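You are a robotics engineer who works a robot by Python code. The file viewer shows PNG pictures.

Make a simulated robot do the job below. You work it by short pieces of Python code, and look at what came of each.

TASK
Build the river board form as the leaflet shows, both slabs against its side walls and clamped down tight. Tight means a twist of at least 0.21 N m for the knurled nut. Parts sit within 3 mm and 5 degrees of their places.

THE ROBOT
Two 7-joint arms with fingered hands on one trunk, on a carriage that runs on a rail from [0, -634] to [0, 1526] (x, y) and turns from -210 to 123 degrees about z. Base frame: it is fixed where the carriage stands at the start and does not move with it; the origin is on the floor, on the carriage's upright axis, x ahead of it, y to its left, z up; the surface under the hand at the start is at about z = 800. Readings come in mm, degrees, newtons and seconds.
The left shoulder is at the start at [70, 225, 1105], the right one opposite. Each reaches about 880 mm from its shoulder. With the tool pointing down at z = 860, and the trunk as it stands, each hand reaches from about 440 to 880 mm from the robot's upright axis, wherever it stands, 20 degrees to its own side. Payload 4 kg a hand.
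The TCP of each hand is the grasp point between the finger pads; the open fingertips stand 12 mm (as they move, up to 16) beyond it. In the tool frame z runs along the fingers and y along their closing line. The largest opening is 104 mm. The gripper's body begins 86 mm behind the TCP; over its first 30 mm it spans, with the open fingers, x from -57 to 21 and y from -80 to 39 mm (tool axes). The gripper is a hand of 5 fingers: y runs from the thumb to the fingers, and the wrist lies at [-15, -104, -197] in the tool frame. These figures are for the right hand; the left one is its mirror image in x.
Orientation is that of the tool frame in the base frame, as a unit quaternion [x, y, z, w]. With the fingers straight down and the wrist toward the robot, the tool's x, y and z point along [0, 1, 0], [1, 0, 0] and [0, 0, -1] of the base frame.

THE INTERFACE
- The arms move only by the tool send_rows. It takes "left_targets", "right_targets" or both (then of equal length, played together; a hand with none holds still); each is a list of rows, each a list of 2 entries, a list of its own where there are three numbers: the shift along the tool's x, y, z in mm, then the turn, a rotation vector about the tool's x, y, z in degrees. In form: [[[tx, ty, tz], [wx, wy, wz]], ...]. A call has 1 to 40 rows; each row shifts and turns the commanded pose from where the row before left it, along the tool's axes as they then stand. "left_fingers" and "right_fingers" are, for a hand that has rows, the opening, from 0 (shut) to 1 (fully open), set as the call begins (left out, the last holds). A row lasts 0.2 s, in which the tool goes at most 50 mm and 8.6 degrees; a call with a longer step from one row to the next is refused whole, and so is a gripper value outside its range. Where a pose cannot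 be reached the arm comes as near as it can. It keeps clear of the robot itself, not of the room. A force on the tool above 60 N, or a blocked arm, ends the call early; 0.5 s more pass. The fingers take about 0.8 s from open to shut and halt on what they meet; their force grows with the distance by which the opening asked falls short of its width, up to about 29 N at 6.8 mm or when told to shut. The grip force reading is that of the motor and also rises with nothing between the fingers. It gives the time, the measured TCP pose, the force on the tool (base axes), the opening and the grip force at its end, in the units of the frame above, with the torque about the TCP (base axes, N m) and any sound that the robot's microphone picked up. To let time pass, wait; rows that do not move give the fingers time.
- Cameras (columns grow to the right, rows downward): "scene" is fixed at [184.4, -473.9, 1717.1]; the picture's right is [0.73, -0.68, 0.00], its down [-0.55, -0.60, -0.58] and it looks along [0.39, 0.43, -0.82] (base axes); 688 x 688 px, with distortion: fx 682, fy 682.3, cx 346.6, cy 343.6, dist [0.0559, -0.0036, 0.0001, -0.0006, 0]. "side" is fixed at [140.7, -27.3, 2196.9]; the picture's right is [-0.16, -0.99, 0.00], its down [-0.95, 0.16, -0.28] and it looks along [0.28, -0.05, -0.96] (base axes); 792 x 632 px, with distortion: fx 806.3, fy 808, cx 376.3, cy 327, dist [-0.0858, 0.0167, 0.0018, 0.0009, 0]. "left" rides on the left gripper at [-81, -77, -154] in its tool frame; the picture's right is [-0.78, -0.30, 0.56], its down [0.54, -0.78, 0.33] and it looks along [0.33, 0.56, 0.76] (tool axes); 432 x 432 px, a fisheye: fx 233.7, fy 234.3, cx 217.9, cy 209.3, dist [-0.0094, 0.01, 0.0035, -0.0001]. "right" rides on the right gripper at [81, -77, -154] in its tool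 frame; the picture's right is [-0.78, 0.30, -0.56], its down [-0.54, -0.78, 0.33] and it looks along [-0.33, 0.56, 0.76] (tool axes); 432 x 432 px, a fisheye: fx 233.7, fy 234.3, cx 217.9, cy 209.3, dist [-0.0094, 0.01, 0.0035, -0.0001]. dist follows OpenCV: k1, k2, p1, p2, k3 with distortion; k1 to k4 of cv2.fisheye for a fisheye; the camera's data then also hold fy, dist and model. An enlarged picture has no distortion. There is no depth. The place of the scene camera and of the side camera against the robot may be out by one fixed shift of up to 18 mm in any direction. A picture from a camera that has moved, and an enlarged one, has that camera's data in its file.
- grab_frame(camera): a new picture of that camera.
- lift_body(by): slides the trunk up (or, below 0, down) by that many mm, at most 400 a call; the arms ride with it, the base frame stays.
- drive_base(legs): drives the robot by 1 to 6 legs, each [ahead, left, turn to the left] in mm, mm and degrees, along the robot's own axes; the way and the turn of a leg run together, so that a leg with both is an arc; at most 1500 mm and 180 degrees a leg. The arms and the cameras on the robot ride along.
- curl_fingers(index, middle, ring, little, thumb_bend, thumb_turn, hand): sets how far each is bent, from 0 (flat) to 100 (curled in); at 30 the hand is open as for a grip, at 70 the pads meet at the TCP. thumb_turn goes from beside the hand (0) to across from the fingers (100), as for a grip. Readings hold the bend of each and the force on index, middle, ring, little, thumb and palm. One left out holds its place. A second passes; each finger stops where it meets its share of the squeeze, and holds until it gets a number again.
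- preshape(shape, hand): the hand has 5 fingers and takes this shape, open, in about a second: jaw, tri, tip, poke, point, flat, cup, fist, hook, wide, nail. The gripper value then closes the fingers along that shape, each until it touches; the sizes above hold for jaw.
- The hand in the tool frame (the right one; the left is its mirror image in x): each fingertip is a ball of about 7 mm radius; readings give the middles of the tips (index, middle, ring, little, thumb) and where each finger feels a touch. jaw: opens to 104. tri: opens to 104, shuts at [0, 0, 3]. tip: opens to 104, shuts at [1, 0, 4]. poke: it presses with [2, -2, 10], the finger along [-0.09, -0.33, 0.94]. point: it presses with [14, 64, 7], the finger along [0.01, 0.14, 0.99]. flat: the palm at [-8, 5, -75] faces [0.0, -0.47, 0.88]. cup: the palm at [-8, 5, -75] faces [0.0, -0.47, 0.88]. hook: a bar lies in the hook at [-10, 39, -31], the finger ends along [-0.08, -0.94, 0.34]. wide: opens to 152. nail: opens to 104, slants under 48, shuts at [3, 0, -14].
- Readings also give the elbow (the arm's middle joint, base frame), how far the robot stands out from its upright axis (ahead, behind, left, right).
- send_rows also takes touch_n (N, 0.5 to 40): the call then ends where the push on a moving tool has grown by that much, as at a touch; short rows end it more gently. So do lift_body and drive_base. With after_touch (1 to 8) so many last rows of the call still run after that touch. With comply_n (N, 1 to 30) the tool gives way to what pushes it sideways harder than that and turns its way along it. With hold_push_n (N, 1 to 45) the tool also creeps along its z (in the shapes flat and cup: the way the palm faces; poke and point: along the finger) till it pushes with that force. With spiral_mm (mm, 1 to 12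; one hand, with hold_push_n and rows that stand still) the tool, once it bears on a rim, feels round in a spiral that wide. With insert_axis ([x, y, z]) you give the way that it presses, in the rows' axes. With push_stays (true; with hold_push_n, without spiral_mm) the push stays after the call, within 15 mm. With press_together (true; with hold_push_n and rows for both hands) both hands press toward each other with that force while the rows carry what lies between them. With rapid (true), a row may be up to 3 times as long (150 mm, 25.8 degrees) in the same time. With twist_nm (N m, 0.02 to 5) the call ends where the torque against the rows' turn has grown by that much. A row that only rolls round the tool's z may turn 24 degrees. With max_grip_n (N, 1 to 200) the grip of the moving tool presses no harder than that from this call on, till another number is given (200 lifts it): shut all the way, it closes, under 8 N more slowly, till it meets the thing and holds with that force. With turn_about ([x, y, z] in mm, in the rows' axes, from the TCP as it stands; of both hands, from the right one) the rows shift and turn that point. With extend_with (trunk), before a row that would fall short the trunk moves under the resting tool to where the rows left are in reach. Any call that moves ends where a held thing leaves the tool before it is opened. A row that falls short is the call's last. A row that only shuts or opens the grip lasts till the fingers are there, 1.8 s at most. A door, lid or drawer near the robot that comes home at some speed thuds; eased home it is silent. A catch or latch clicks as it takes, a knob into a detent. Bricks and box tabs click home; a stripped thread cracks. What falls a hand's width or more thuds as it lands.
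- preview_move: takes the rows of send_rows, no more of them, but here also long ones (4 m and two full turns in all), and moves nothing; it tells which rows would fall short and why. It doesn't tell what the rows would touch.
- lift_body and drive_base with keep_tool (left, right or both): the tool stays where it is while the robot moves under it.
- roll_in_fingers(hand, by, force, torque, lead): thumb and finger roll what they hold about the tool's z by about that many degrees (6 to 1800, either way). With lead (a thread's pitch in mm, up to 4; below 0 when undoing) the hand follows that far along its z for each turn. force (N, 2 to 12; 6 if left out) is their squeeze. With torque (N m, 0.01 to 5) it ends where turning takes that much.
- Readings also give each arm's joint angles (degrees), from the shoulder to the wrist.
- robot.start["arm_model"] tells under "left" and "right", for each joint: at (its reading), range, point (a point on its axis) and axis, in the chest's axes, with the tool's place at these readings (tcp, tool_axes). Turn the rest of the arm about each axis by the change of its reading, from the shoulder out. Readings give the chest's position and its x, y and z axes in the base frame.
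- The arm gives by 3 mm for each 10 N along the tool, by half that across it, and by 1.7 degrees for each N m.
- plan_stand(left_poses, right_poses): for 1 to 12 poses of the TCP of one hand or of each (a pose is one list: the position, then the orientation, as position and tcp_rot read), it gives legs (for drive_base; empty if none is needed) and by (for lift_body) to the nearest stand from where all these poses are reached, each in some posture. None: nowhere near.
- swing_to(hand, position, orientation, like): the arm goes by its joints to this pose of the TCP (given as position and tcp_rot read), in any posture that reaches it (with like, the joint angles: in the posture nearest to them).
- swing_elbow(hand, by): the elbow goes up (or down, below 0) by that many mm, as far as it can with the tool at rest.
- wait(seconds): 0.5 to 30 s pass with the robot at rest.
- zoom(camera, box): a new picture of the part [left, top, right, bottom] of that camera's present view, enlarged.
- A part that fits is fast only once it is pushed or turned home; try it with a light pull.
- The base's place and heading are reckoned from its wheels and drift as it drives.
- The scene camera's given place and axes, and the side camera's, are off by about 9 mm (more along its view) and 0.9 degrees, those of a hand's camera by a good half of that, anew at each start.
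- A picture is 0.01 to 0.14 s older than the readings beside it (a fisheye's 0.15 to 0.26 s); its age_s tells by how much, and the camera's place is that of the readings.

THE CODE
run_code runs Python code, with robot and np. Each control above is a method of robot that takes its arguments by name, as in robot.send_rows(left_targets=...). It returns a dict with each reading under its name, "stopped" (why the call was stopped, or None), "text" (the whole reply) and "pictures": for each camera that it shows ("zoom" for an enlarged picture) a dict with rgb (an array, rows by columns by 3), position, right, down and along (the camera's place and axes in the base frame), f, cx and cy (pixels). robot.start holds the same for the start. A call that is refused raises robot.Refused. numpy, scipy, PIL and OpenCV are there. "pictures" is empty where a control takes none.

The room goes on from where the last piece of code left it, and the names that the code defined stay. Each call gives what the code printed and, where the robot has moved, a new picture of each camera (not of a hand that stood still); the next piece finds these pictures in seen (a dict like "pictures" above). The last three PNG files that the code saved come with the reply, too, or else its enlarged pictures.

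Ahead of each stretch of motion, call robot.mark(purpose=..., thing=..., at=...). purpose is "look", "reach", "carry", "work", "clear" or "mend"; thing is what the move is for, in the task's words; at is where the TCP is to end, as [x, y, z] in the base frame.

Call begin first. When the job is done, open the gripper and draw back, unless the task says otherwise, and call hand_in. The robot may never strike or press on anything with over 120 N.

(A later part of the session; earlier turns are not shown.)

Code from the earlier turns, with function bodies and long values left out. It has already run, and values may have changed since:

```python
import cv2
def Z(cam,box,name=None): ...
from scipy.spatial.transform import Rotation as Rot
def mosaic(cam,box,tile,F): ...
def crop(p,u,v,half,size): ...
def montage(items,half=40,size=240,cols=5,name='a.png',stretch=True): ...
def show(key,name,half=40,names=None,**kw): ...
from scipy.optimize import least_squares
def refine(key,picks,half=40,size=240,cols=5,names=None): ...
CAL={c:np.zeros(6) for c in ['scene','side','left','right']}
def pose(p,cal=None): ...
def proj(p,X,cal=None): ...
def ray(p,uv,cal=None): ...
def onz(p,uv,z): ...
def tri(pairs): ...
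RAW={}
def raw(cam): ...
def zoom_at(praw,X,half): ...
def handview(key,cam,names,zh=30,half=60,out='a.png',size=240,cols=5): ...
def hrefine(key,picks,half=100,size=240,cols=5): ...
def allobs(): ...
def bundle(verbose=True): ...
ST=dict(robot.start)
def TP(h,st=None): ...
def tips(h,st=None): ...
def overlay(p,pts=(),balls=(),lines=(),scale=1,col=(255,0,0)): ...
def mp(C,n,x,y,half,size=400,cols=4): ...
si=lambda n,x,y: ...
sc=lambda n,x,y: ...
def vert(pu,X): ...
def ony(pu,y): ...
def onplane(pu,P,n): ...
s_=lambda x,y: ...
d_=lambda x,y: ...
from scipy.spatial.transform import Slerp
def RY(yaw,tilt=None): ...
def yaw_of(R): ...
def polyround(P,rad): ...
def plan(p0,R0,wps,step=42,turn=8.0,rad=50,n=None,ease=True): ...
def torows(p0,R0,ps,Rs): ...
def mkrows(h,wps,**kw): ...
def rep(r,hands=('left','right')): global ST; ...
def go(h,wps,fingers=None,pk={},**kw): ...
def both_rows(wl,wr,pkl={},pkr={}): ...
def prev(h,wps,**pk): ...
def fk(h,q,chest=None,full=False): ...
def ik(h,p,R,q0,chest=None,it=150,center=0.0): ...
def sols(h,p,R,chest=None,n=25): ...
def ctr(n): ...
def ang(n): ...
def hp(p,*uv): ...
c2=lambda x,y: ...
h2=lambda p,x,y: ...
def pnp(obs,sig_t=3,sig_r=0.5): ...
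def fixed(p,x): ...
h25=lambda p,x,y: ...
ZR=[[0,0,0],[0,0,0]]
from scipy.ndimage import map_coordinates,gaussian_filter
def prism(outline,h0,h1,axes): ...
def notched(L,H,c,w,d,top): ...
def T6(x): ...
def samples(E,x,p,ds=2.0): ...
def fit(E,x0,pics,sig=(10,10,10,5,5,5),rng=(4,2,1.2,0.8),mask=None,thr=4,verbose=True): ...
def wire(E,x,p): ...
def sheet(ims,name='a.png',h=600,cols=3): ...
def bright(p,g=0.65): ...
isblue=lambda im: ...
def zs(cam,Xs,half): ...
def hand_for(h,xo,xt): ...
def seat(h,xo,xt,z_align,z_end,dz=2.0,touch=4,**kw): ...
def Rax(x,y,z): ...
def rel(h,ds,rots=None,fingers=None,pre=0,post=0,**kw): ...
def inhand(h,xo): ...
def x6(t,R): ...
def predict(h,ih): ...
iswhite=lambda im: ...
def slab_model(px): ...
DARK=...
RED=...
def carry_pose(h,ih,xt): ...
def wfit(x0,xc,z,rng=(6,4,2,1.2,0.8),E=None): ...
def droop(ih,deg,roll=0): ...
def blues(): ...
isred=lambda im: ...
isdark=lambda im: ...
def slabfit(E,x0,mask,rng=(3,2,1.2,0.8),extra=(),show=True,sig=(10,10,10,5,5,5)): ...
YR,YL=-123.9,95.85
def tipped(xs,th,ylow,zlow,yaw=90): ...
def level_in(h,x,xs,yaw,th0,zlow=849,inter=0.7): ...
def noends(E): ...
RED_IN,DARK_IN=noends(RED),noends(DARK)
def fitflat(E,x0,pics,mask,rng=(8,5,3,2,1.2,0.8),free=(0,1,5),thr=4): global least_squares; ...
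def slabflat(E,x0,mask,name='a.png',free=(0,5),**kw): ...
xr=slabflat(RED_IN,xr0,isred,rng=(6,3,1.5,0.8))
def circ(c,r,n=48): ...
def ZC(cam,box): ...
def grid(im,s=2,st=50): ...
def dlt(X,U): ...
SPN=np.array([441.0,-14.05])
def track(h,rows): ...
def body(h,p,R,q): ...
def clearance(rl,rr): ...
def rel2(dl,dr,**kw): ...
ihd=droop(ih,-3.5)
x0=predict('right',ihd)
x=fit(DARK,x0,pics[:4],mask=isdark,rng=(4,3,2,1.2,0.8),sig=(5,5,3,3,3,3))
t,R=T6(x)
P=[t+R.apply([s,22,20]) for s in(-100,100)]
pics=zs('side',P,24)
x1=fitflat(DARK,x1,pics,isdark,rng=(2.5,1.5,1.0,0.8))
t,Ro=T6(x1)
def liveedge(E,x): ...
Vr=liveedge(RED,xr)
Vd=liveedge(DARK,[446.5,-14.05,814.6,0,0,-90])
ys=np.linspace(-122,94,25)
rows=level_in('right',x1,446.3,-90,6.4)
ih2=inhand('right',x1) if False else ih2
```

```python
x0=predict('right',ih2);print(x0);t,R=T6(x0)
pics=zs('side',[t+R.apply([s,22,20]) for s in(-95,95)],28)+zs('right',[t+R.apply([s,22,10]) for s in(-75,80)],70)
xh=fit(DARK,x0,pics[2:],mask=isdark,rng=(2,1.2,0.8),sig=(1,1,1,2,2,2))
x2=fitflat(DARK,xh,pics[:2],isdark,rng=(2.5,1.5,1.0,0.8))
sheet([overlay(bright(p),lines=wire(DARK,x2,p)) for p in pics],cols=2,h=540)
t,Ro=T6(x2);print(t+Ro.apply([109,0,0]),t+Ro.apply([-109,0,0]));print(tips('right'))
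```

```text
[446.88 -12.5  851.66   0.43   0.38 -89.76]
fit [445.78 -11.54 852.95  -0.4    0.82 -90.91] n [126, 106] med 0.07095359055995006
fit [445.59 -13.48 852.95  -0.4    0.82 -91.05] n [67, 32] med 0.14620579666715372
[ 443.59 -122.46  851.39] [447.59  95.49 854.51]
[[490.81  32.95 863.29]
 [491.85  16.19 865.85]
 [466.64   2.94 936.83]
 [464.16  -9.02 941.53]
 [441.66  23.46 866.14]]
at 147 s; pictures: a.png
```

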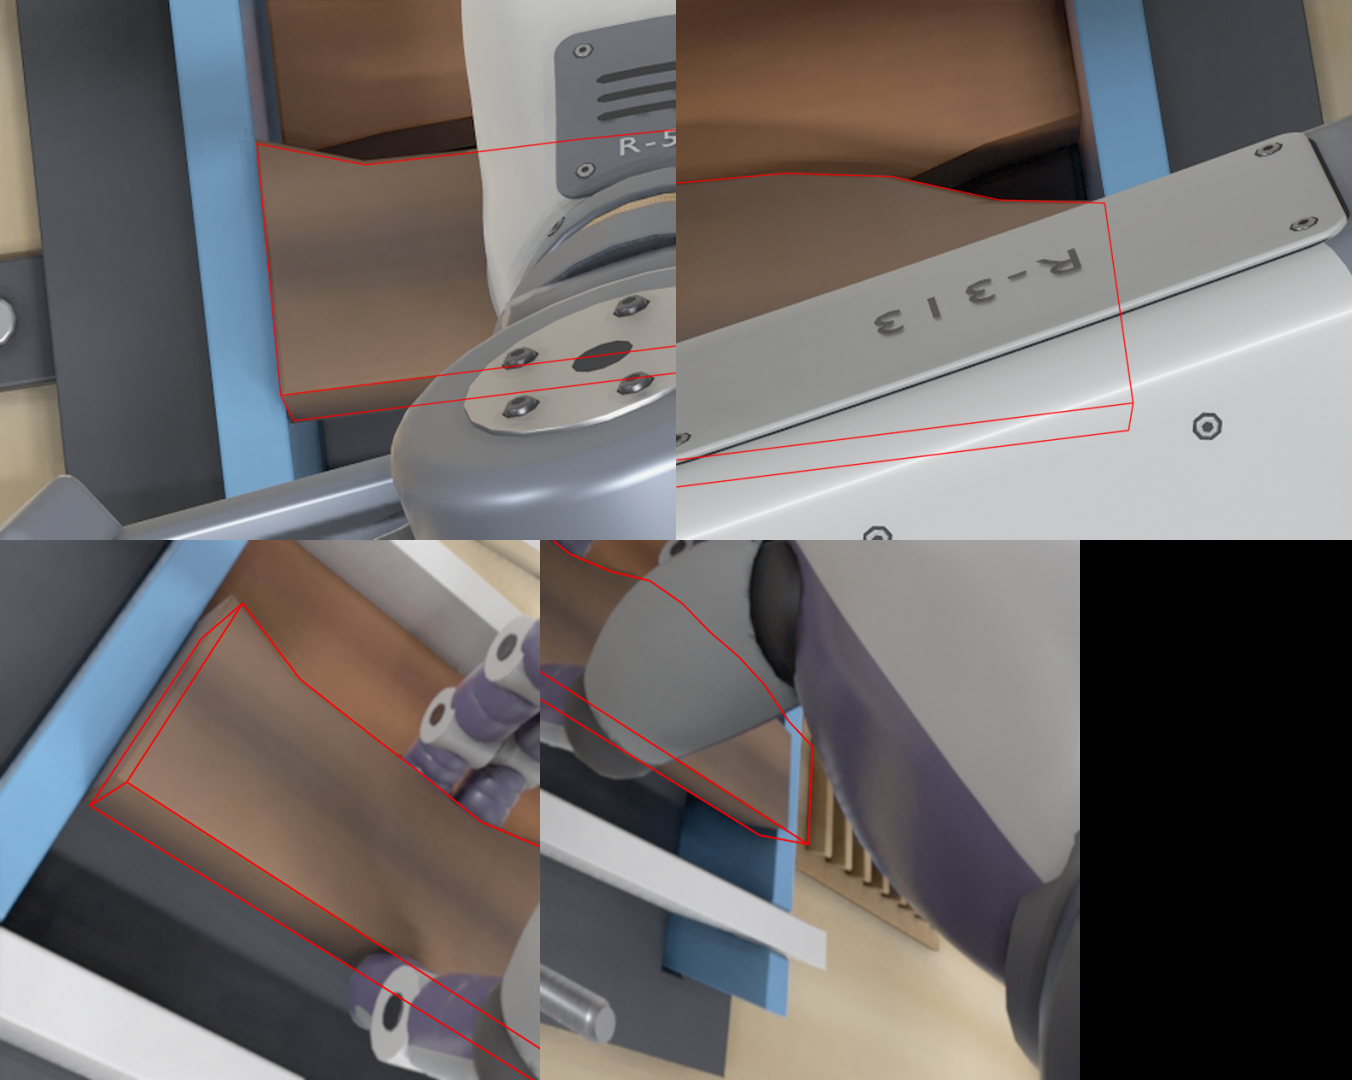

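```python
r=seat('right',x2,[446.2,-14.0,814.6,0,0.3,-90.2],849,811,dz=4.0,touch=4)
print(tips('right'),r.get('right_touch'))
```

```text
t 150.0 stopped: stopped in row 11 (right hand): the force on the tool changed by as much as was asked; the commanded pose now lies on the row's line, as far along as the tool got |  {}
  right [469.2  26.3 832.7] ypr [ 1.32  0.52 -4.3 ] F [0.9, 0.6, 0.8] T [-0.03, -0.04, 0.02] w 33.8 g 17.6 [8.1, 8.5, 0.0, 0.1, 16.0, 0.0] q [85.1, 14.9, -98.8, 114.1, 46.2, -92.8, 98.7]
[[490.46  34.49 827.08]
 [492.05  18.69 829.86]
 [466.58   5.97 900.84]
 [464.2   -5.96 905.67]
 [441.78  25.45 829.8 ]] [[9.6, 16.9, 4.3], [-8.9, 17.9, 3.1], None, None, [0.0, -22.8, 3.0]]
at 150 s; pictures: scene, right, side
```

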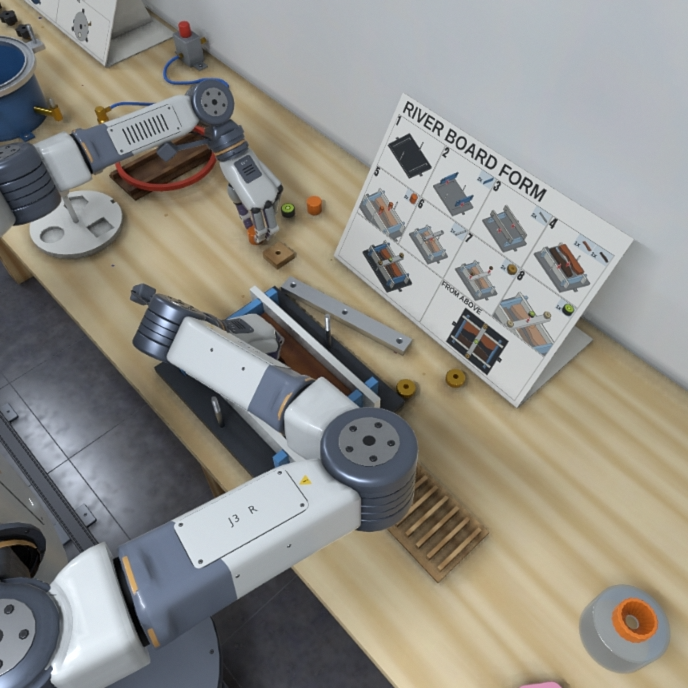

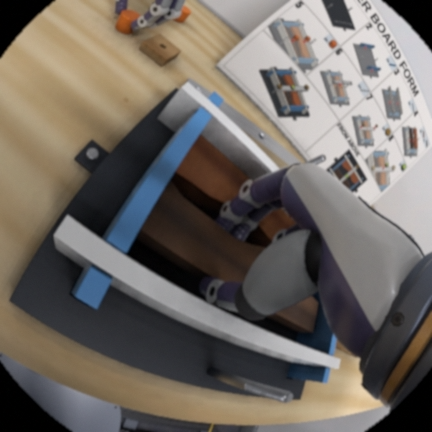

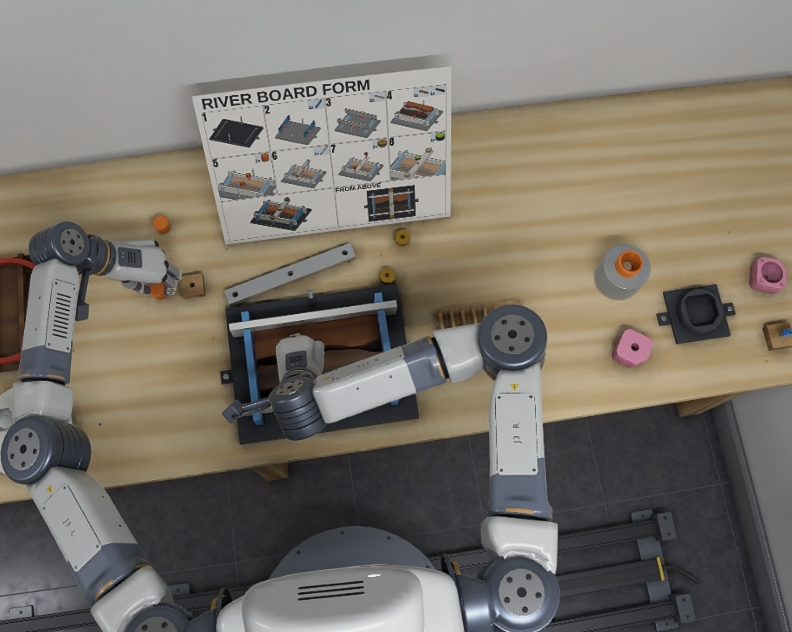

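```python
robot.mark(purpose='reach',thing='live edge of the dark slab',at=[499,9,878])
p0,R0=TP('right')
ps=[p0+[1.2,0,0],p0+[1.5,0,6],p0+[2,0,18],np.array([478,21,867.]),np.array([492,13,877.]),np.array([499,9,879.])]
Rs=[R0,R0,R0]+list(Slerp([0,1],Rot.concatenate([R0,RY(0)]))([.35,.75,1]))
r=rep(robot.send_rows(right_targets=[ZR]+torows(p0,R0,ps,Rs),right_fingers=0.395),['right'])
r=rep(robot.preshape(shape='poke',hand='right'),['right'])
print(r['right_fingertips']);print(tips('right'))
xd2=slabflat(DARK_IN,[446,-14,814.6,0,0,-90],isdark,rng=(3,2,1.2,0.8));print(xd2)
```

```text
t 152.3 stopped: None |  {}
  right [498.1   6.9 877.3] ypr [-0.16  0.32  0.  ] F [0.0, 0.3, 0.6] T [-0.02, 0.01, -0.01] w 41.4 g 0.0 [0.1, 0.1, 0.1, 0.0, 0.1, 0.0] q [87.5, 21.0, -93.1, 114.5, 49.5, -90.1, 94.5]
t 153.9 stopped: None |  {}
  right [498.    7.1 877.4] ypr [-0.16  0.16 -0.16] F [-0.6, 0.1, 0.3] T [0.0, 0.02, -0.03] w 0.0 g 0.0 [0.1, 0.0, 0.0, 0.0, 0.1, 0.0] q [87.5, 20.9, -93.1, 114.5, 49.5, -90.2, 94.6]
[[1.8, 2.0, 4.2], [-9.8, -3.1, -42.9], [-24.7, -7.4, -51.8], [-38.1, -9.7, -56.2], [14.3, 0.4, -37.6]]
[[499.99   8.88 873.19]
 [494.99  -2.57 920.34]
 [490.68 -17.43 929.29]
 [488.35 -30.81 933.73]
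 [498.55  21.5  914.96]]
fit [446.61 -14.   814.6    0.     0.   -90.47] n [0, 0, 67, 9] med 0.14080463018808367
[446.61 -14.   814.6    0.     0.   -90.47]
at 154 s; pictures: scene, right, side, a.png
```

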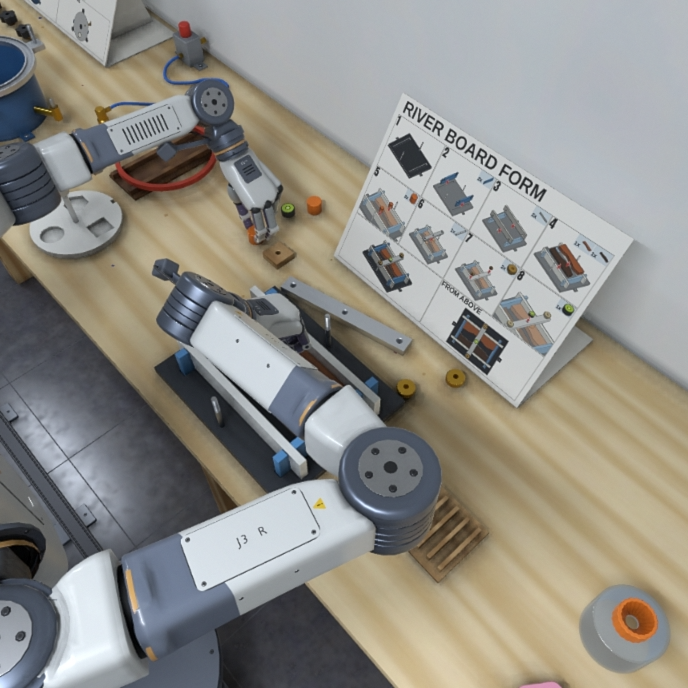

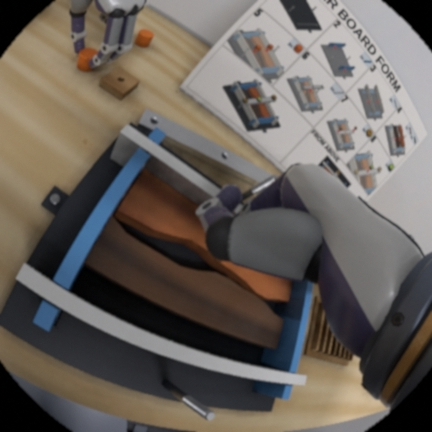

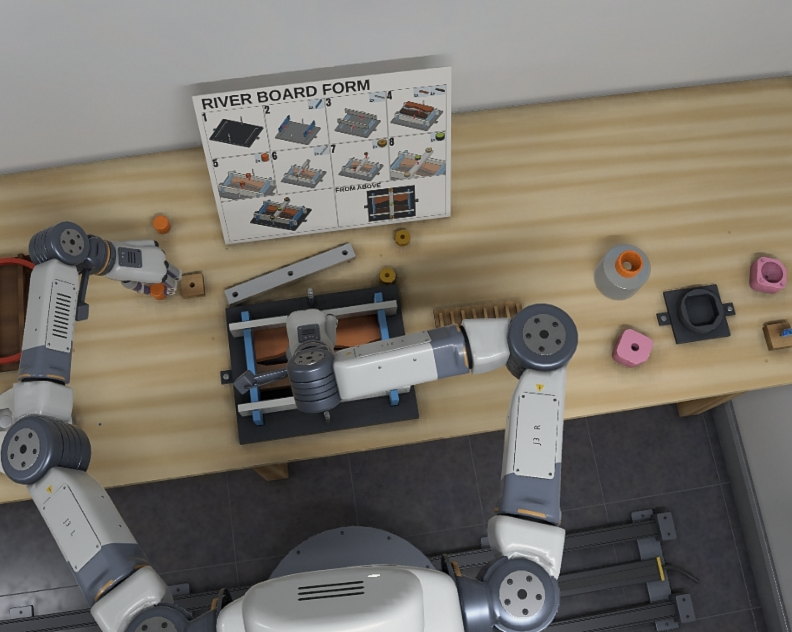

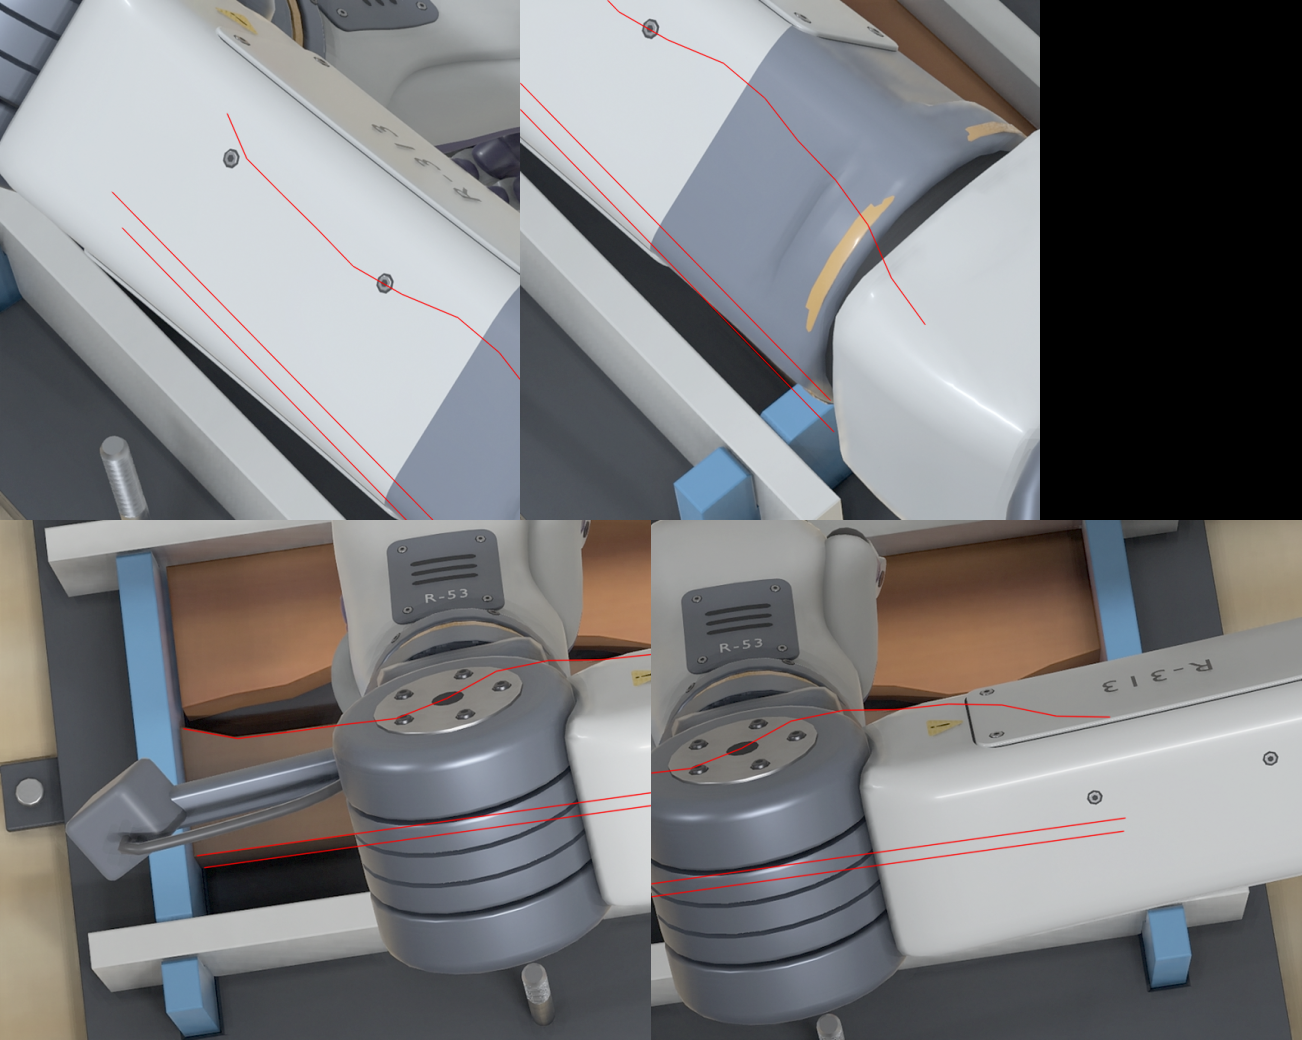

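```python
robot.mark(purpose='work',thing='dark slab against the near side wall',at=[475,-15,831.5])
p0,R0=TP('right');off=np.array([2,1.8,-4.2])
T=[(498.8,12,860),(498.8,12,845),(498.8,12,834),(498.5,12,827.5),(494,11,827.5),(490,8.5,827.5),(488,3,827.5),(486,-3,827.5),(484,-9,827.5),(482,-14,827.5)]+[(482-1.5*i,-14,827.5) for i in range(1,8)]
r=rep(robot.send_rows(right_targets=torows(p0,R0,[np.array(t)-off for t in T],[R0]*len(T)),touch_n=4),['right'])
print(tips('right')[0])
xd2=slabflat(DARK_IN,[tips('right')[0][0]-55.5,-14,814.6,0,0,-90],isdark,rng=(4,2,1.2,0.8));print(xd2)
```

```text
t 159.5 stopped: stopped in row 17 (right hand): the force on the tool changed by as much as was asked; the commanded pose now lies on the row's line, as far along as the tool got |  {}
  right [471.9 -15.4 833. ] ypr [-0.16  0.24 -0.08] F [1.4, 0.4, -0.7] T [0.0, -0.01, -0.02] w 0.0 g 0.1 [1.6, 0.1, 0.0, 0.0, 0.1, 0.0] q [84.2, 24.5, -98.2, 120.4, 43.5, -89.1, 99.3]
[476.39 -13.32 828.68]
fit [419.93 -14.   814.6    0.     0.   -90.15] n [0, 0, 54, 41] med 0.13603353707323443
[419.93 -14.   814.6    0.     0.   -90.15]
at 160 s; pictures: scene, right, side, a.png
```

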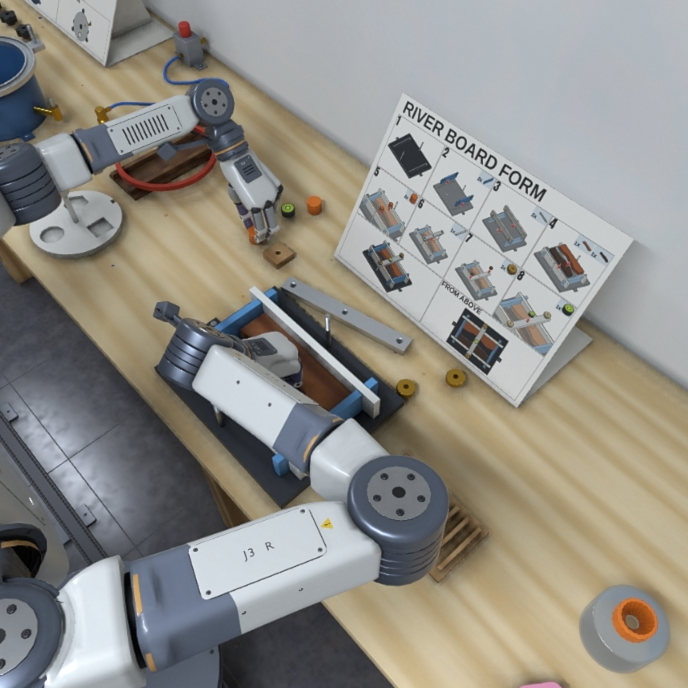

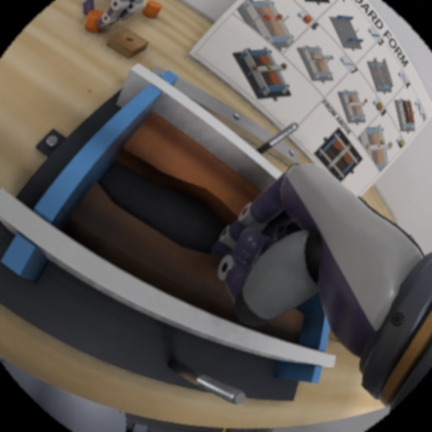

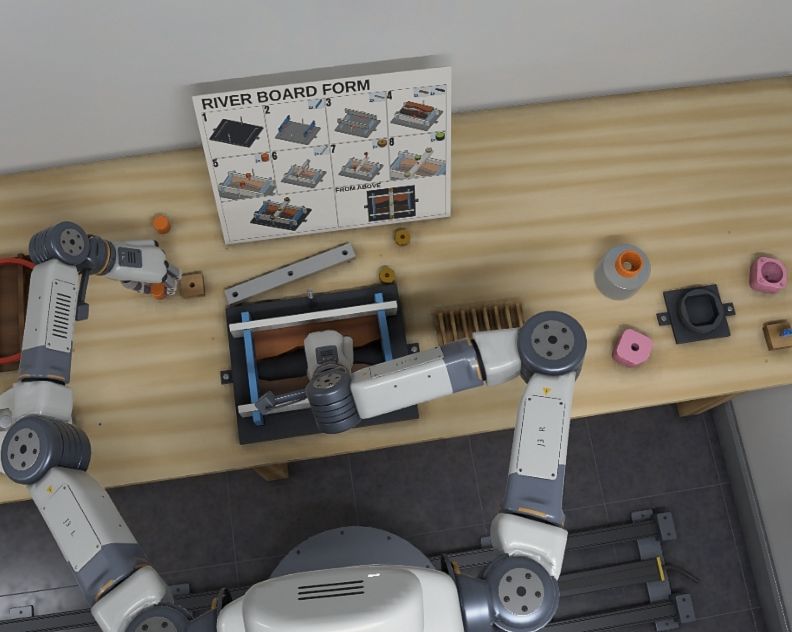

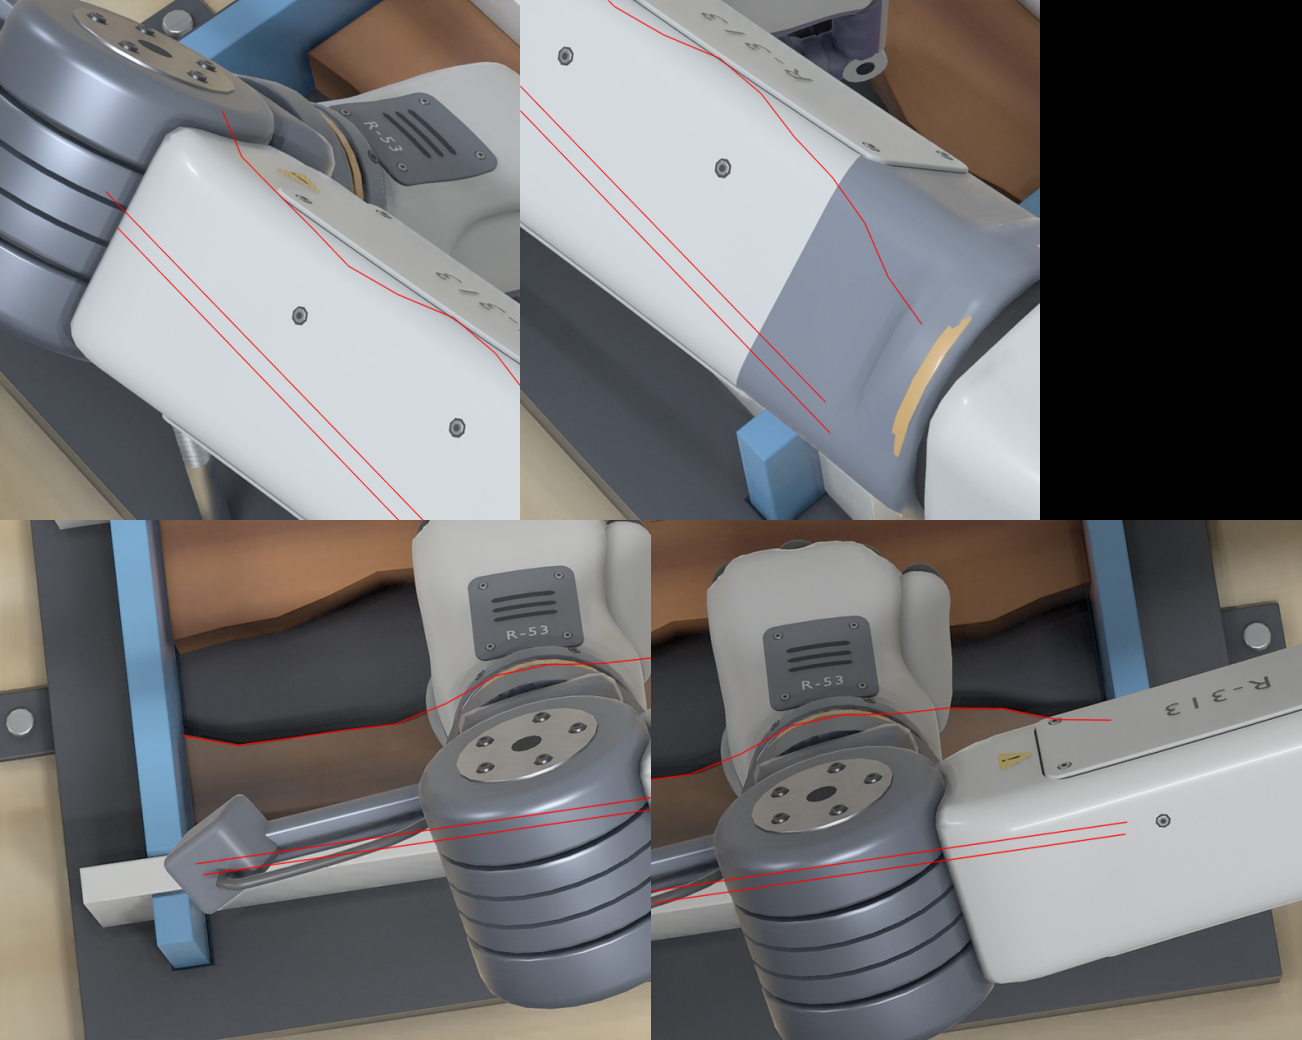

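```python
def cylfit(c0,r,h,pics,mask,rng=(2.5,1.5,1.0),free=(0,1,2),bottom=True,thr=3,ax=None,sig=(5,5,5,5,5),rfree=False,verbose=True):
    """c0 = centre of the top face; vertical cylinder with optional tilt; silhouette fit"""
    v0=np.r_[c0,0,0,r,h] if ax is None else np.r_[c0,ax,r,h];v=v0.copy();free=list(free)+([5,6] if rfree else [])
    ims=[gaussian_filter((p['rgb']/255.)**0.7*255,(1,1,0)) for p in pics]
    def pts(v,o,spec=None):
        R=Rot.from_rotvec(np.radians([v[3],v[4],0]));ol=R.inv().apply(o-v[:3]);a0=np.arctan2(ol[1],ol[0]);da=np.arccos(v[5]/np.hypot(*ol[:2]))
        S=[];D=[]
        for a in np.linspace(a0+da,a0-da+2*np.pi,28)[1:-1]:
            S.append([(v[5]-ch)*np.cos(a),(v[5]-ch)*np.sin(a),-ch]);D.append([-np.sin(a),np.cos(a),0])
        if bottom:
            for a in np.linspace(a0-da,a0+da,24)[1:-1]:
                S.append([(v[5]-ch)*np.cos(a),(v[5]-ch)*np.sin(a),-v[6]+ch]);D.append([-np.sin(a),np.cos(a),0])
        for a in(a0-da,a0+da):
            for z in np.linspace(2,v0[6]-2,8): S.append([v[5]*np.cos(a),v[5]*np.sin(a),-z]);D.append([0,0,1])
        return R.apply(S)+v[:3],R.apply(D)
    ch=0.3
    for rg in rng:
        Dd=[]
        for p,im in zip(pics,ims):
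            W,Dv=pts(v,pose(p)[0]);uv=proj(p,W);tg=proj(p,W+Dv)-uv;tg/=np.linalg.norm(tg,axis=1)[:,None];nm=np.c_[-tg[:,1],tg[:,0]]
            ppm=p['f']/np.median((W-pose(p)[0])@pose(p)[1][:,2]);rr=max(3,rg*ppm);ss=np.arange(-rr,rr+.01,.5);H,Wd=im.shape[:2]
            ok=(uv[:,0]>rr+3)&(uv[:,0]<Wd-rr-3)&(uv[:,1]>rr+3)&(uv[:,1]<H-rr-3)
            q=uv[:,None]+ss[None,:,None]*nm[:,None]
            prof=np.stack([map_coordinates(im[...,c],[q[...,1],q[...,0]],order=1) for c in range(3)],-1)
            g=np.linalg.norm(np.gradient(prof,axis=1),axis=2)*2;k=(g*np.exp(-0.5*(ss/rr)**2)).argmax(1);gm=g[np.arange(len(k)),k]
            ok&=(gm>thr)&(k>0)&(k<len(ss)-1);Q=uv+ss[k][:,None]*nm
            if mask is not None:
                mm=cv2.dilate(mask(p['rgb']).astype(np.uint8),np.ones((7,7),np.uint8));qq=np.clip(np.round(Q).astype(int),0,[Wd-1,H-1]);ok&=mm[qq[:,1],qq[:,0]]>0
            Dd.append((p,ok,Q,nm,ppm))
        def res(z):
            w=v.copy();w[free]=z
            return np.concatenate([(((proj(p,pts(w,pose(p)[0])[0])-Q)*nm).sum(1)/ppm/0.25)[ok] for p,ok,Q,nm,ppm in Dd]+[(w-v0)[:5]/np.array(sig)])
        s=least_squares(res,v[free],loss='cauchy',f_scale=max(1,rg));v[free]=s.x
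    if verbose: print('cyl',v,'n',[int(d[1].sum()) for d in Dd],'med',np.median(np.abs(s.fun))*0.25)
    return v
def cylwire(v):
    R=Rot.from_rotvec(np.radians([v[3],v[4],0]));return [R.apply(circ([0,0,z],v[5]))+v[:3] for z in(0,-v[6])]
def isorange(im):
    hsv=cv2.cvtColor(im,cv2.COLOR_RGB2HSV);return (hsv[...,0]>=6)&(hsv[...,0]<=17)&(hsv[...,1]>150)&(hsv[...,2]>70)
pa=zs('scene',[[785,241.4,815]],20)+zs('side',[[785,241.4,815]],20)
v2=cylfit([785,241.4,825.3],14,25,pa,isorange,rfree=True)
pb=zs('scene',[[658,258,815]],20)+zs('side',[[658,258,815]],20)
v1=cylfit([658,258,825.3],v2[5],v2[6],pb,isorange)
sheet([overlay(bright(p),lines=cylwire(v2)) for p in pa]+[overlay(bright(p),lines=cylwire(v1)) for p in pb],cols=2,h=450)
def occl(h,p,R,X,q0=None):
    q,e=ik(h,np.array(p,float),R,ST[h+'_joint angles'] if q0 is None else q0);B=body(h,np.array(p,float),R,q);pts=fk(h,q,None,True)[2]
    B+=[(pts[1]*(1-a)+pts[3]*a,55) for a in np.linspace(0,1,6)];out=[]
    for cam in('scene','side'):
        o=pose(RAW[cam])[0]
        for x in X:
            d=np.array(x,float)-o;d/=np.linalg.norm(d);out.append(min(np.linalg.norm(np.cross(c-o,d))-r for c,r in B))
    return np.round(out),q.round(),round(e,1)
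X=[[441,-14,850],[530,-14,850]]
for p,y in(([620,-170,950],14),([650,-200,930],14),([600,-230,930],40),([640,-200,920],45),([660,-180,920],30),([680,-200,930],20),([453,-229,951],70)):
    print(p,y,occl('right',p,RY(y),X))
```

```text
cyl [785.37 241.38 825.04   0.     0.    13.95  24.01] n [48, 63] med 0.06660251345067061
cyl [658.24 256.24 824.74   0.     0.    13.95  24.01] n [28, 32] med 0.1472667708993792
[620, -170, 950] 14 (array([103.,  58., 138.,  86.]), array([ 97.,  46., -92., 100.,  70., -64.,  45.]), np.float64(0.0))
[650, -200, 930] 14 (array([133.,  84., 176., 124.]), array([ 96.,  46., -94.,  93.,  72., -59.,  38.]), np.float64(0.0))
[600, -230, 930] 40 (array([110.,  61., 194., 173.]), array([ 97.,  57., -96.,  97.,  94., -53.,  -0.]), np.float64(0.0))
[640, -200, 920] 45 (array([136.,  78., 196., 161.]), array([ 95.,  48., -95.,  86.,  99., -52.,  -9.]), np.float64(0.0))
[660, -180, 920] 30 (array([146.,  80., 177., 128.]), array([ 95.,  44., -95.,  86.,  84., -53.,  16.]), np.float64(0.0))
[680, -200, 930] 20 (array([146., 109., 201., 146.]), array([ 95.,  43., -94.,  84.,  79., -56.,  25.]), np.float64(0.0))
[453, -229, 951] 70 (array([ 75.,  54., 171., 169.]), array([102.,  72., -96., 117., 113., -60., -30.]), np.float64(0.0))
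at 160 s; pictures: a.png
```

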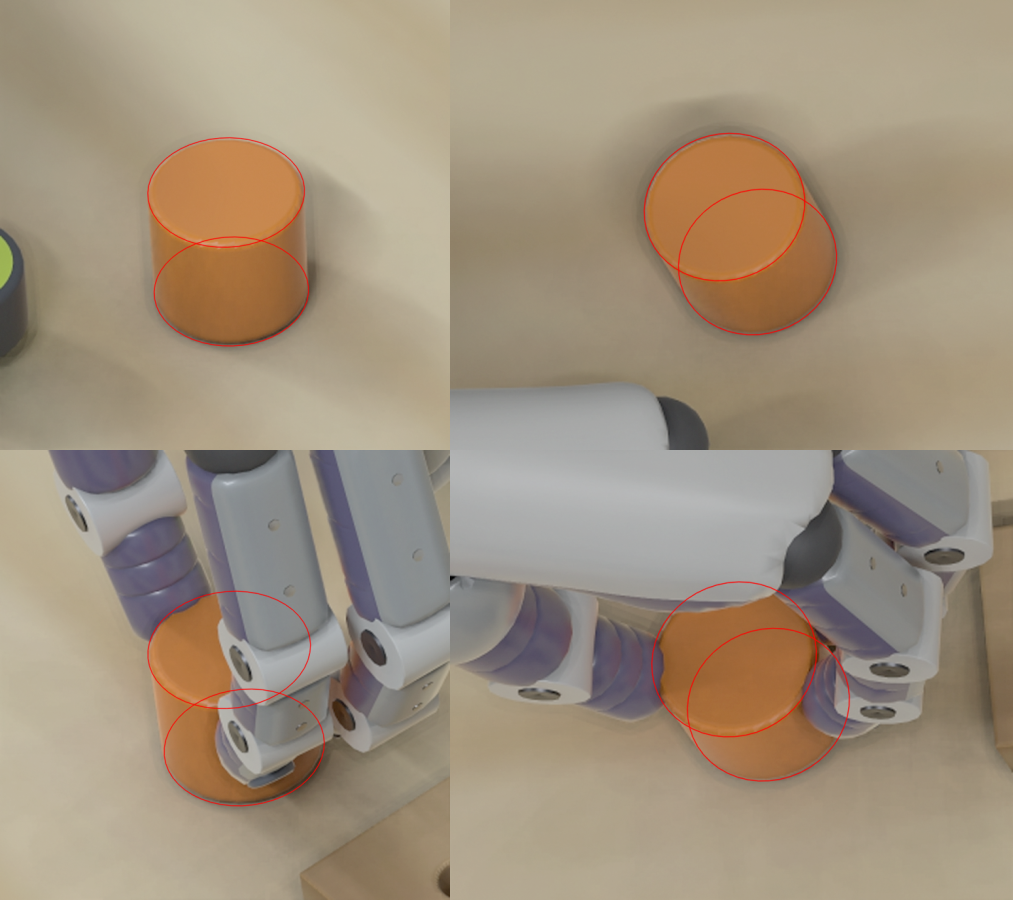

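```python
pl,Rl=TP('left');pr_,Rr=TP('right');offs=v1[:3]+[0,0,0.3]-pl
tgt=np.r_[SPN,859.6]-offs;print(tgt)
wr=[(pr_+[5,0,3],Rr),([480,-17,905],Rr),([620,-170,945],RY(14))]
wl=[(pl+[0,0,85],Rl),([tgt[0]+10,tgt[1]+12,912],Rl),(tgt+[0,0,9],Rl)]
rl=mkrows('left',wl,rad=45,step=38);rr=mkrows('right',wr,rad=30,step=36)
print(len(rl),len(rr));rr=rr+[ZR]*(len(rl)-len(rr))
clearance(rl,rr);print(robot.preview_move(left_targets=rl,right_targets=rr)['text'])
for (p,R),(p2,R2) in zip(track('left',rl),track('right',rr)):print(p.round(),p2.round())
```

```text
[441.46 -12.09 859.06]
14 10
clear [239. 238. 232. 210. 191. 173. 154. 142. 130. 113.  91.  85.  94. 101.] 
 [ 70.  32. -73. 110.  87. -66. -18.] [ 94.  46. -88. 100.  68. -66.  45.]
every row is in reach
left fingertips at the last pose, as now bent (base frame): [[434.0, -30.0, 864.0], [451.0, -29.0, 863.0], [467.0, -7.0, 932.0], [479.0, -7.0, 937.0], [443.0, 5.0, 864.0]]
right fingertips at the last pose, as now bent (base frame): [[623.0, -168.0, 941.0], [618.0, -180.0, 992.0], [618.0, -197.0, 1000.0], [619.0, -209.0, 1006.0], [615.0, -164.0, 986.0]]
[659. 258. 835.] [476. -16. 842.]
[659. 258. 861.] [478. -16. 866.]
[653. 251. 895.] [485. -22. 899.]
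[633. 226. 910.] [506. -45. 912.]
[611. 198. 910.] [528. -70. 919.]
[588. 170. 910.] [551. -95. 925.]
[565. 142. 911.] [ 574. -120.  932.]
[542. 113. 911.] [ 597. -145.  938.]
[520.  85. 911.] [ 613. -162.  943.]
[497.  57. 911.] [ 620. -170.  945.]
[474.  28. 911.] [ 620. -170.  945.]
[453.   2. 899.] [ 620. -170.  945.]
[444.  -9. 878.] [ 620. -170.  945.]
[441. -12. 868.] [ 620. -170.  945.]
at 160 s; pictures: scene, side
```

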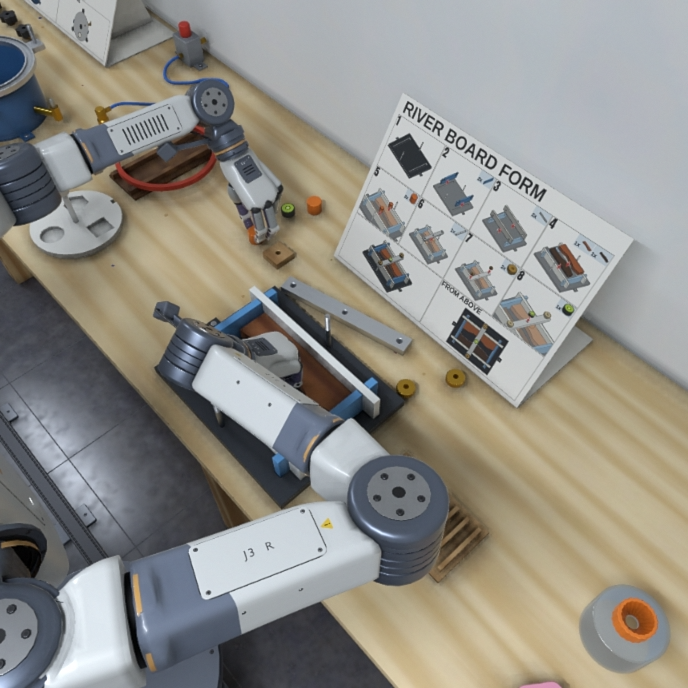

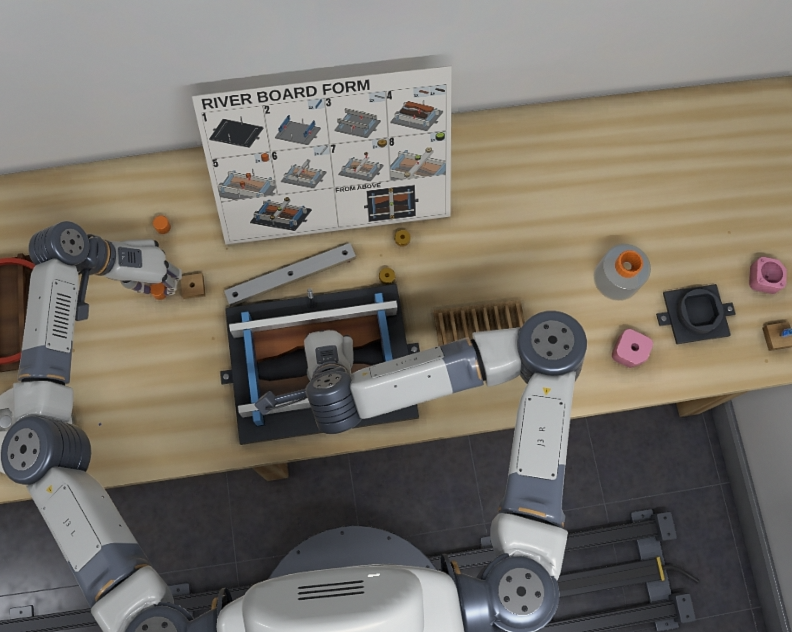

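```python
robot.mark(purpose='carry',thing='first spacer onto the dark slab',at=tgt.tolist())
r=rep(robot.send_rows(left_targets=rl,right_targets=rr))
c=TP('left')[0]+offs
pb=zs('scene',[c-[0,0,10]],22)+zs('side',[c-[0,0,10]],22)+zs('left',[c-[0,0,10]],40)
v=cylfit(c,13.95,24.3,pb[:2],isorange)
print(v[:3]-TP('left')[0])
sheet([overlay(bright(p),lines=cylwire(v)) for p in pb],cols=3,h=480)
```

```text
t 162.8 stopped: None |  {}
  left [443.6 -15.1 868. ] ypr [-90.34   0.23   0.  ] F [-0.4, 0.5, -0.4] T [0.0, 0.0, 0.0] w 21.1 g 17.2 [8.6, 8.3, 0.0, 0.0, 15.6, 0.0] q [69.9, 31.6, -72.9, 109.2, 86.7, -65.7, -17.9]
  right [ 619.9 -170.4  944. ] ypr [14.06  0.07 -0.09] F [0.4, -0.4, 0.2] T [-0.02, 0.03, -0.01] w 0.0 g 0.0 [0.1, 0.0, 0.0, 0.0, 0.0, 0.0] q [92.6, 46.2, -87.3, 100.2, 67.5, -66.4, 44.5]
cyl [442.92 -16.66 870.51   0.     0.    13.95  24.3 ] n [20, 12] med 0.09828427438159792
[-0.68 -1.56  2.51]
at 163 s; pictures: scene, right, left, side, a.png
```

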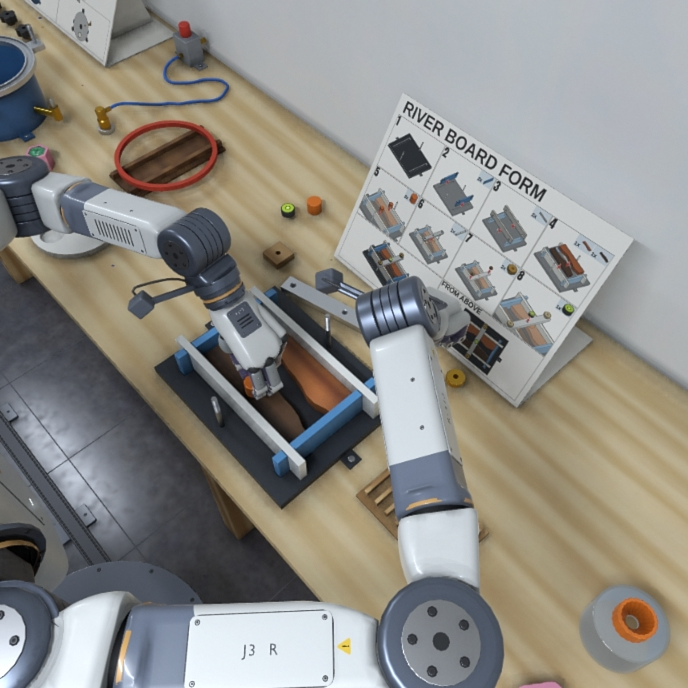

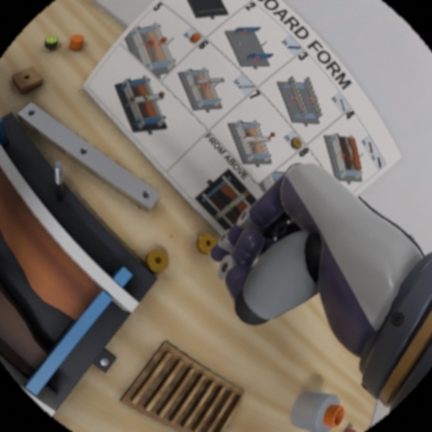

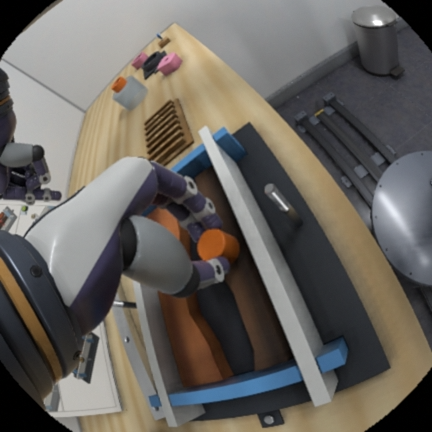

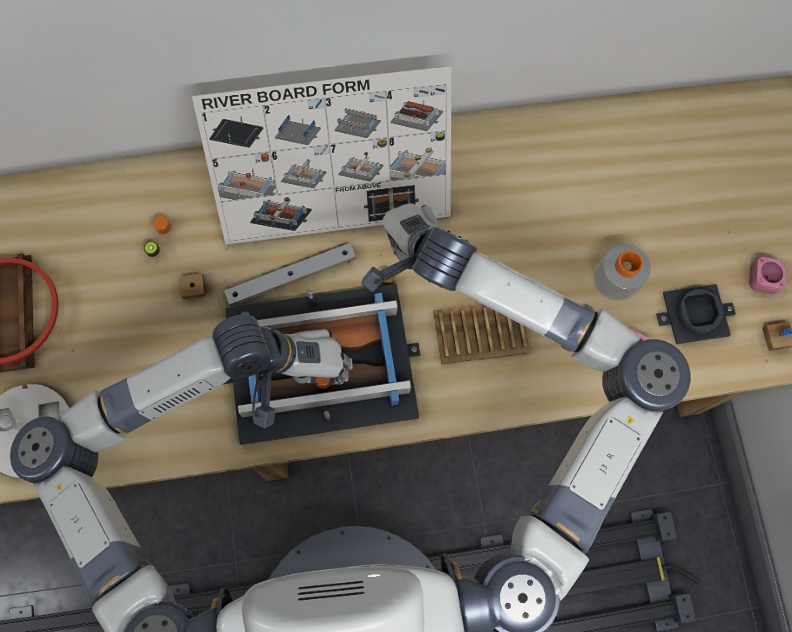

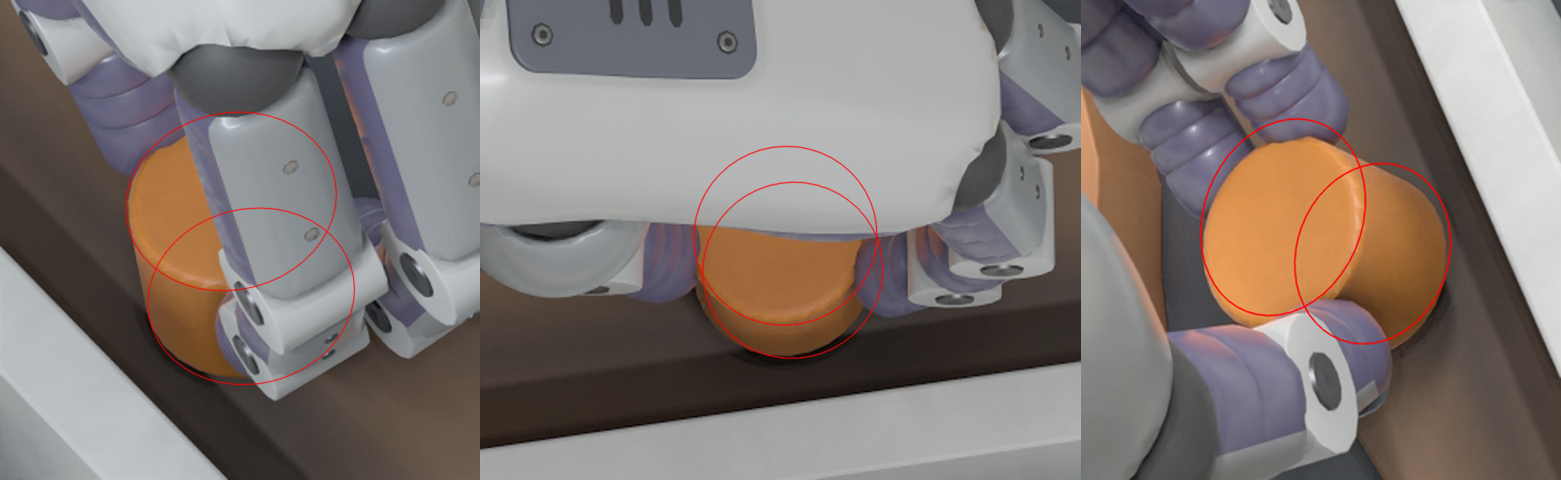

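```python
r=rel('left',[[-2.1,2.7,-3],[-2.1,2.7,-6],[-2.1,2.7,-8],[-2.1,2.7,-9.5],[-2.1,2.7,-11],[-2.1,2.7,-12.5]],touch_n=2.5)
c=TP('left')[0]+offs;c[2]=859.4
pb=zs('scene',[c-[0,0,10]],22)+zs('side',[c-[0,0,10]],22)
v=cylfit(c,13.95,24.3,pb,isorange,free=(0,1))
sheet([overlay(bright(p),lines=cylwire(v)) for p in pb],cols=3,h=480)
```

```text
t 164.6 stopped: stopped in row 6 (left hand): the force on the tool changed by as much as was asked; the commanded pose now lies on the row's line, as far along as the tool got |  {}
  left [441.1 -10.3 859.6] ypr [-90.34   0.11  -0.11] F [0.3, -0.2, 0.6] T [-0.01, 0.01, -0.01] w 21.1 g 16.7 [8.4, 9.5, 0.0, 0.0, 16.6, 0.1] q [68.7, 32.5, -73.2, 110.2, 85.9, -65.1, -18.1]
cyl [438.58 -12.44 859.4    0.     0.    13.95  24.3 ] n [11, 10] med 0.28529160636987716
at 165 s; pictures: scene, left, side, a.png
```

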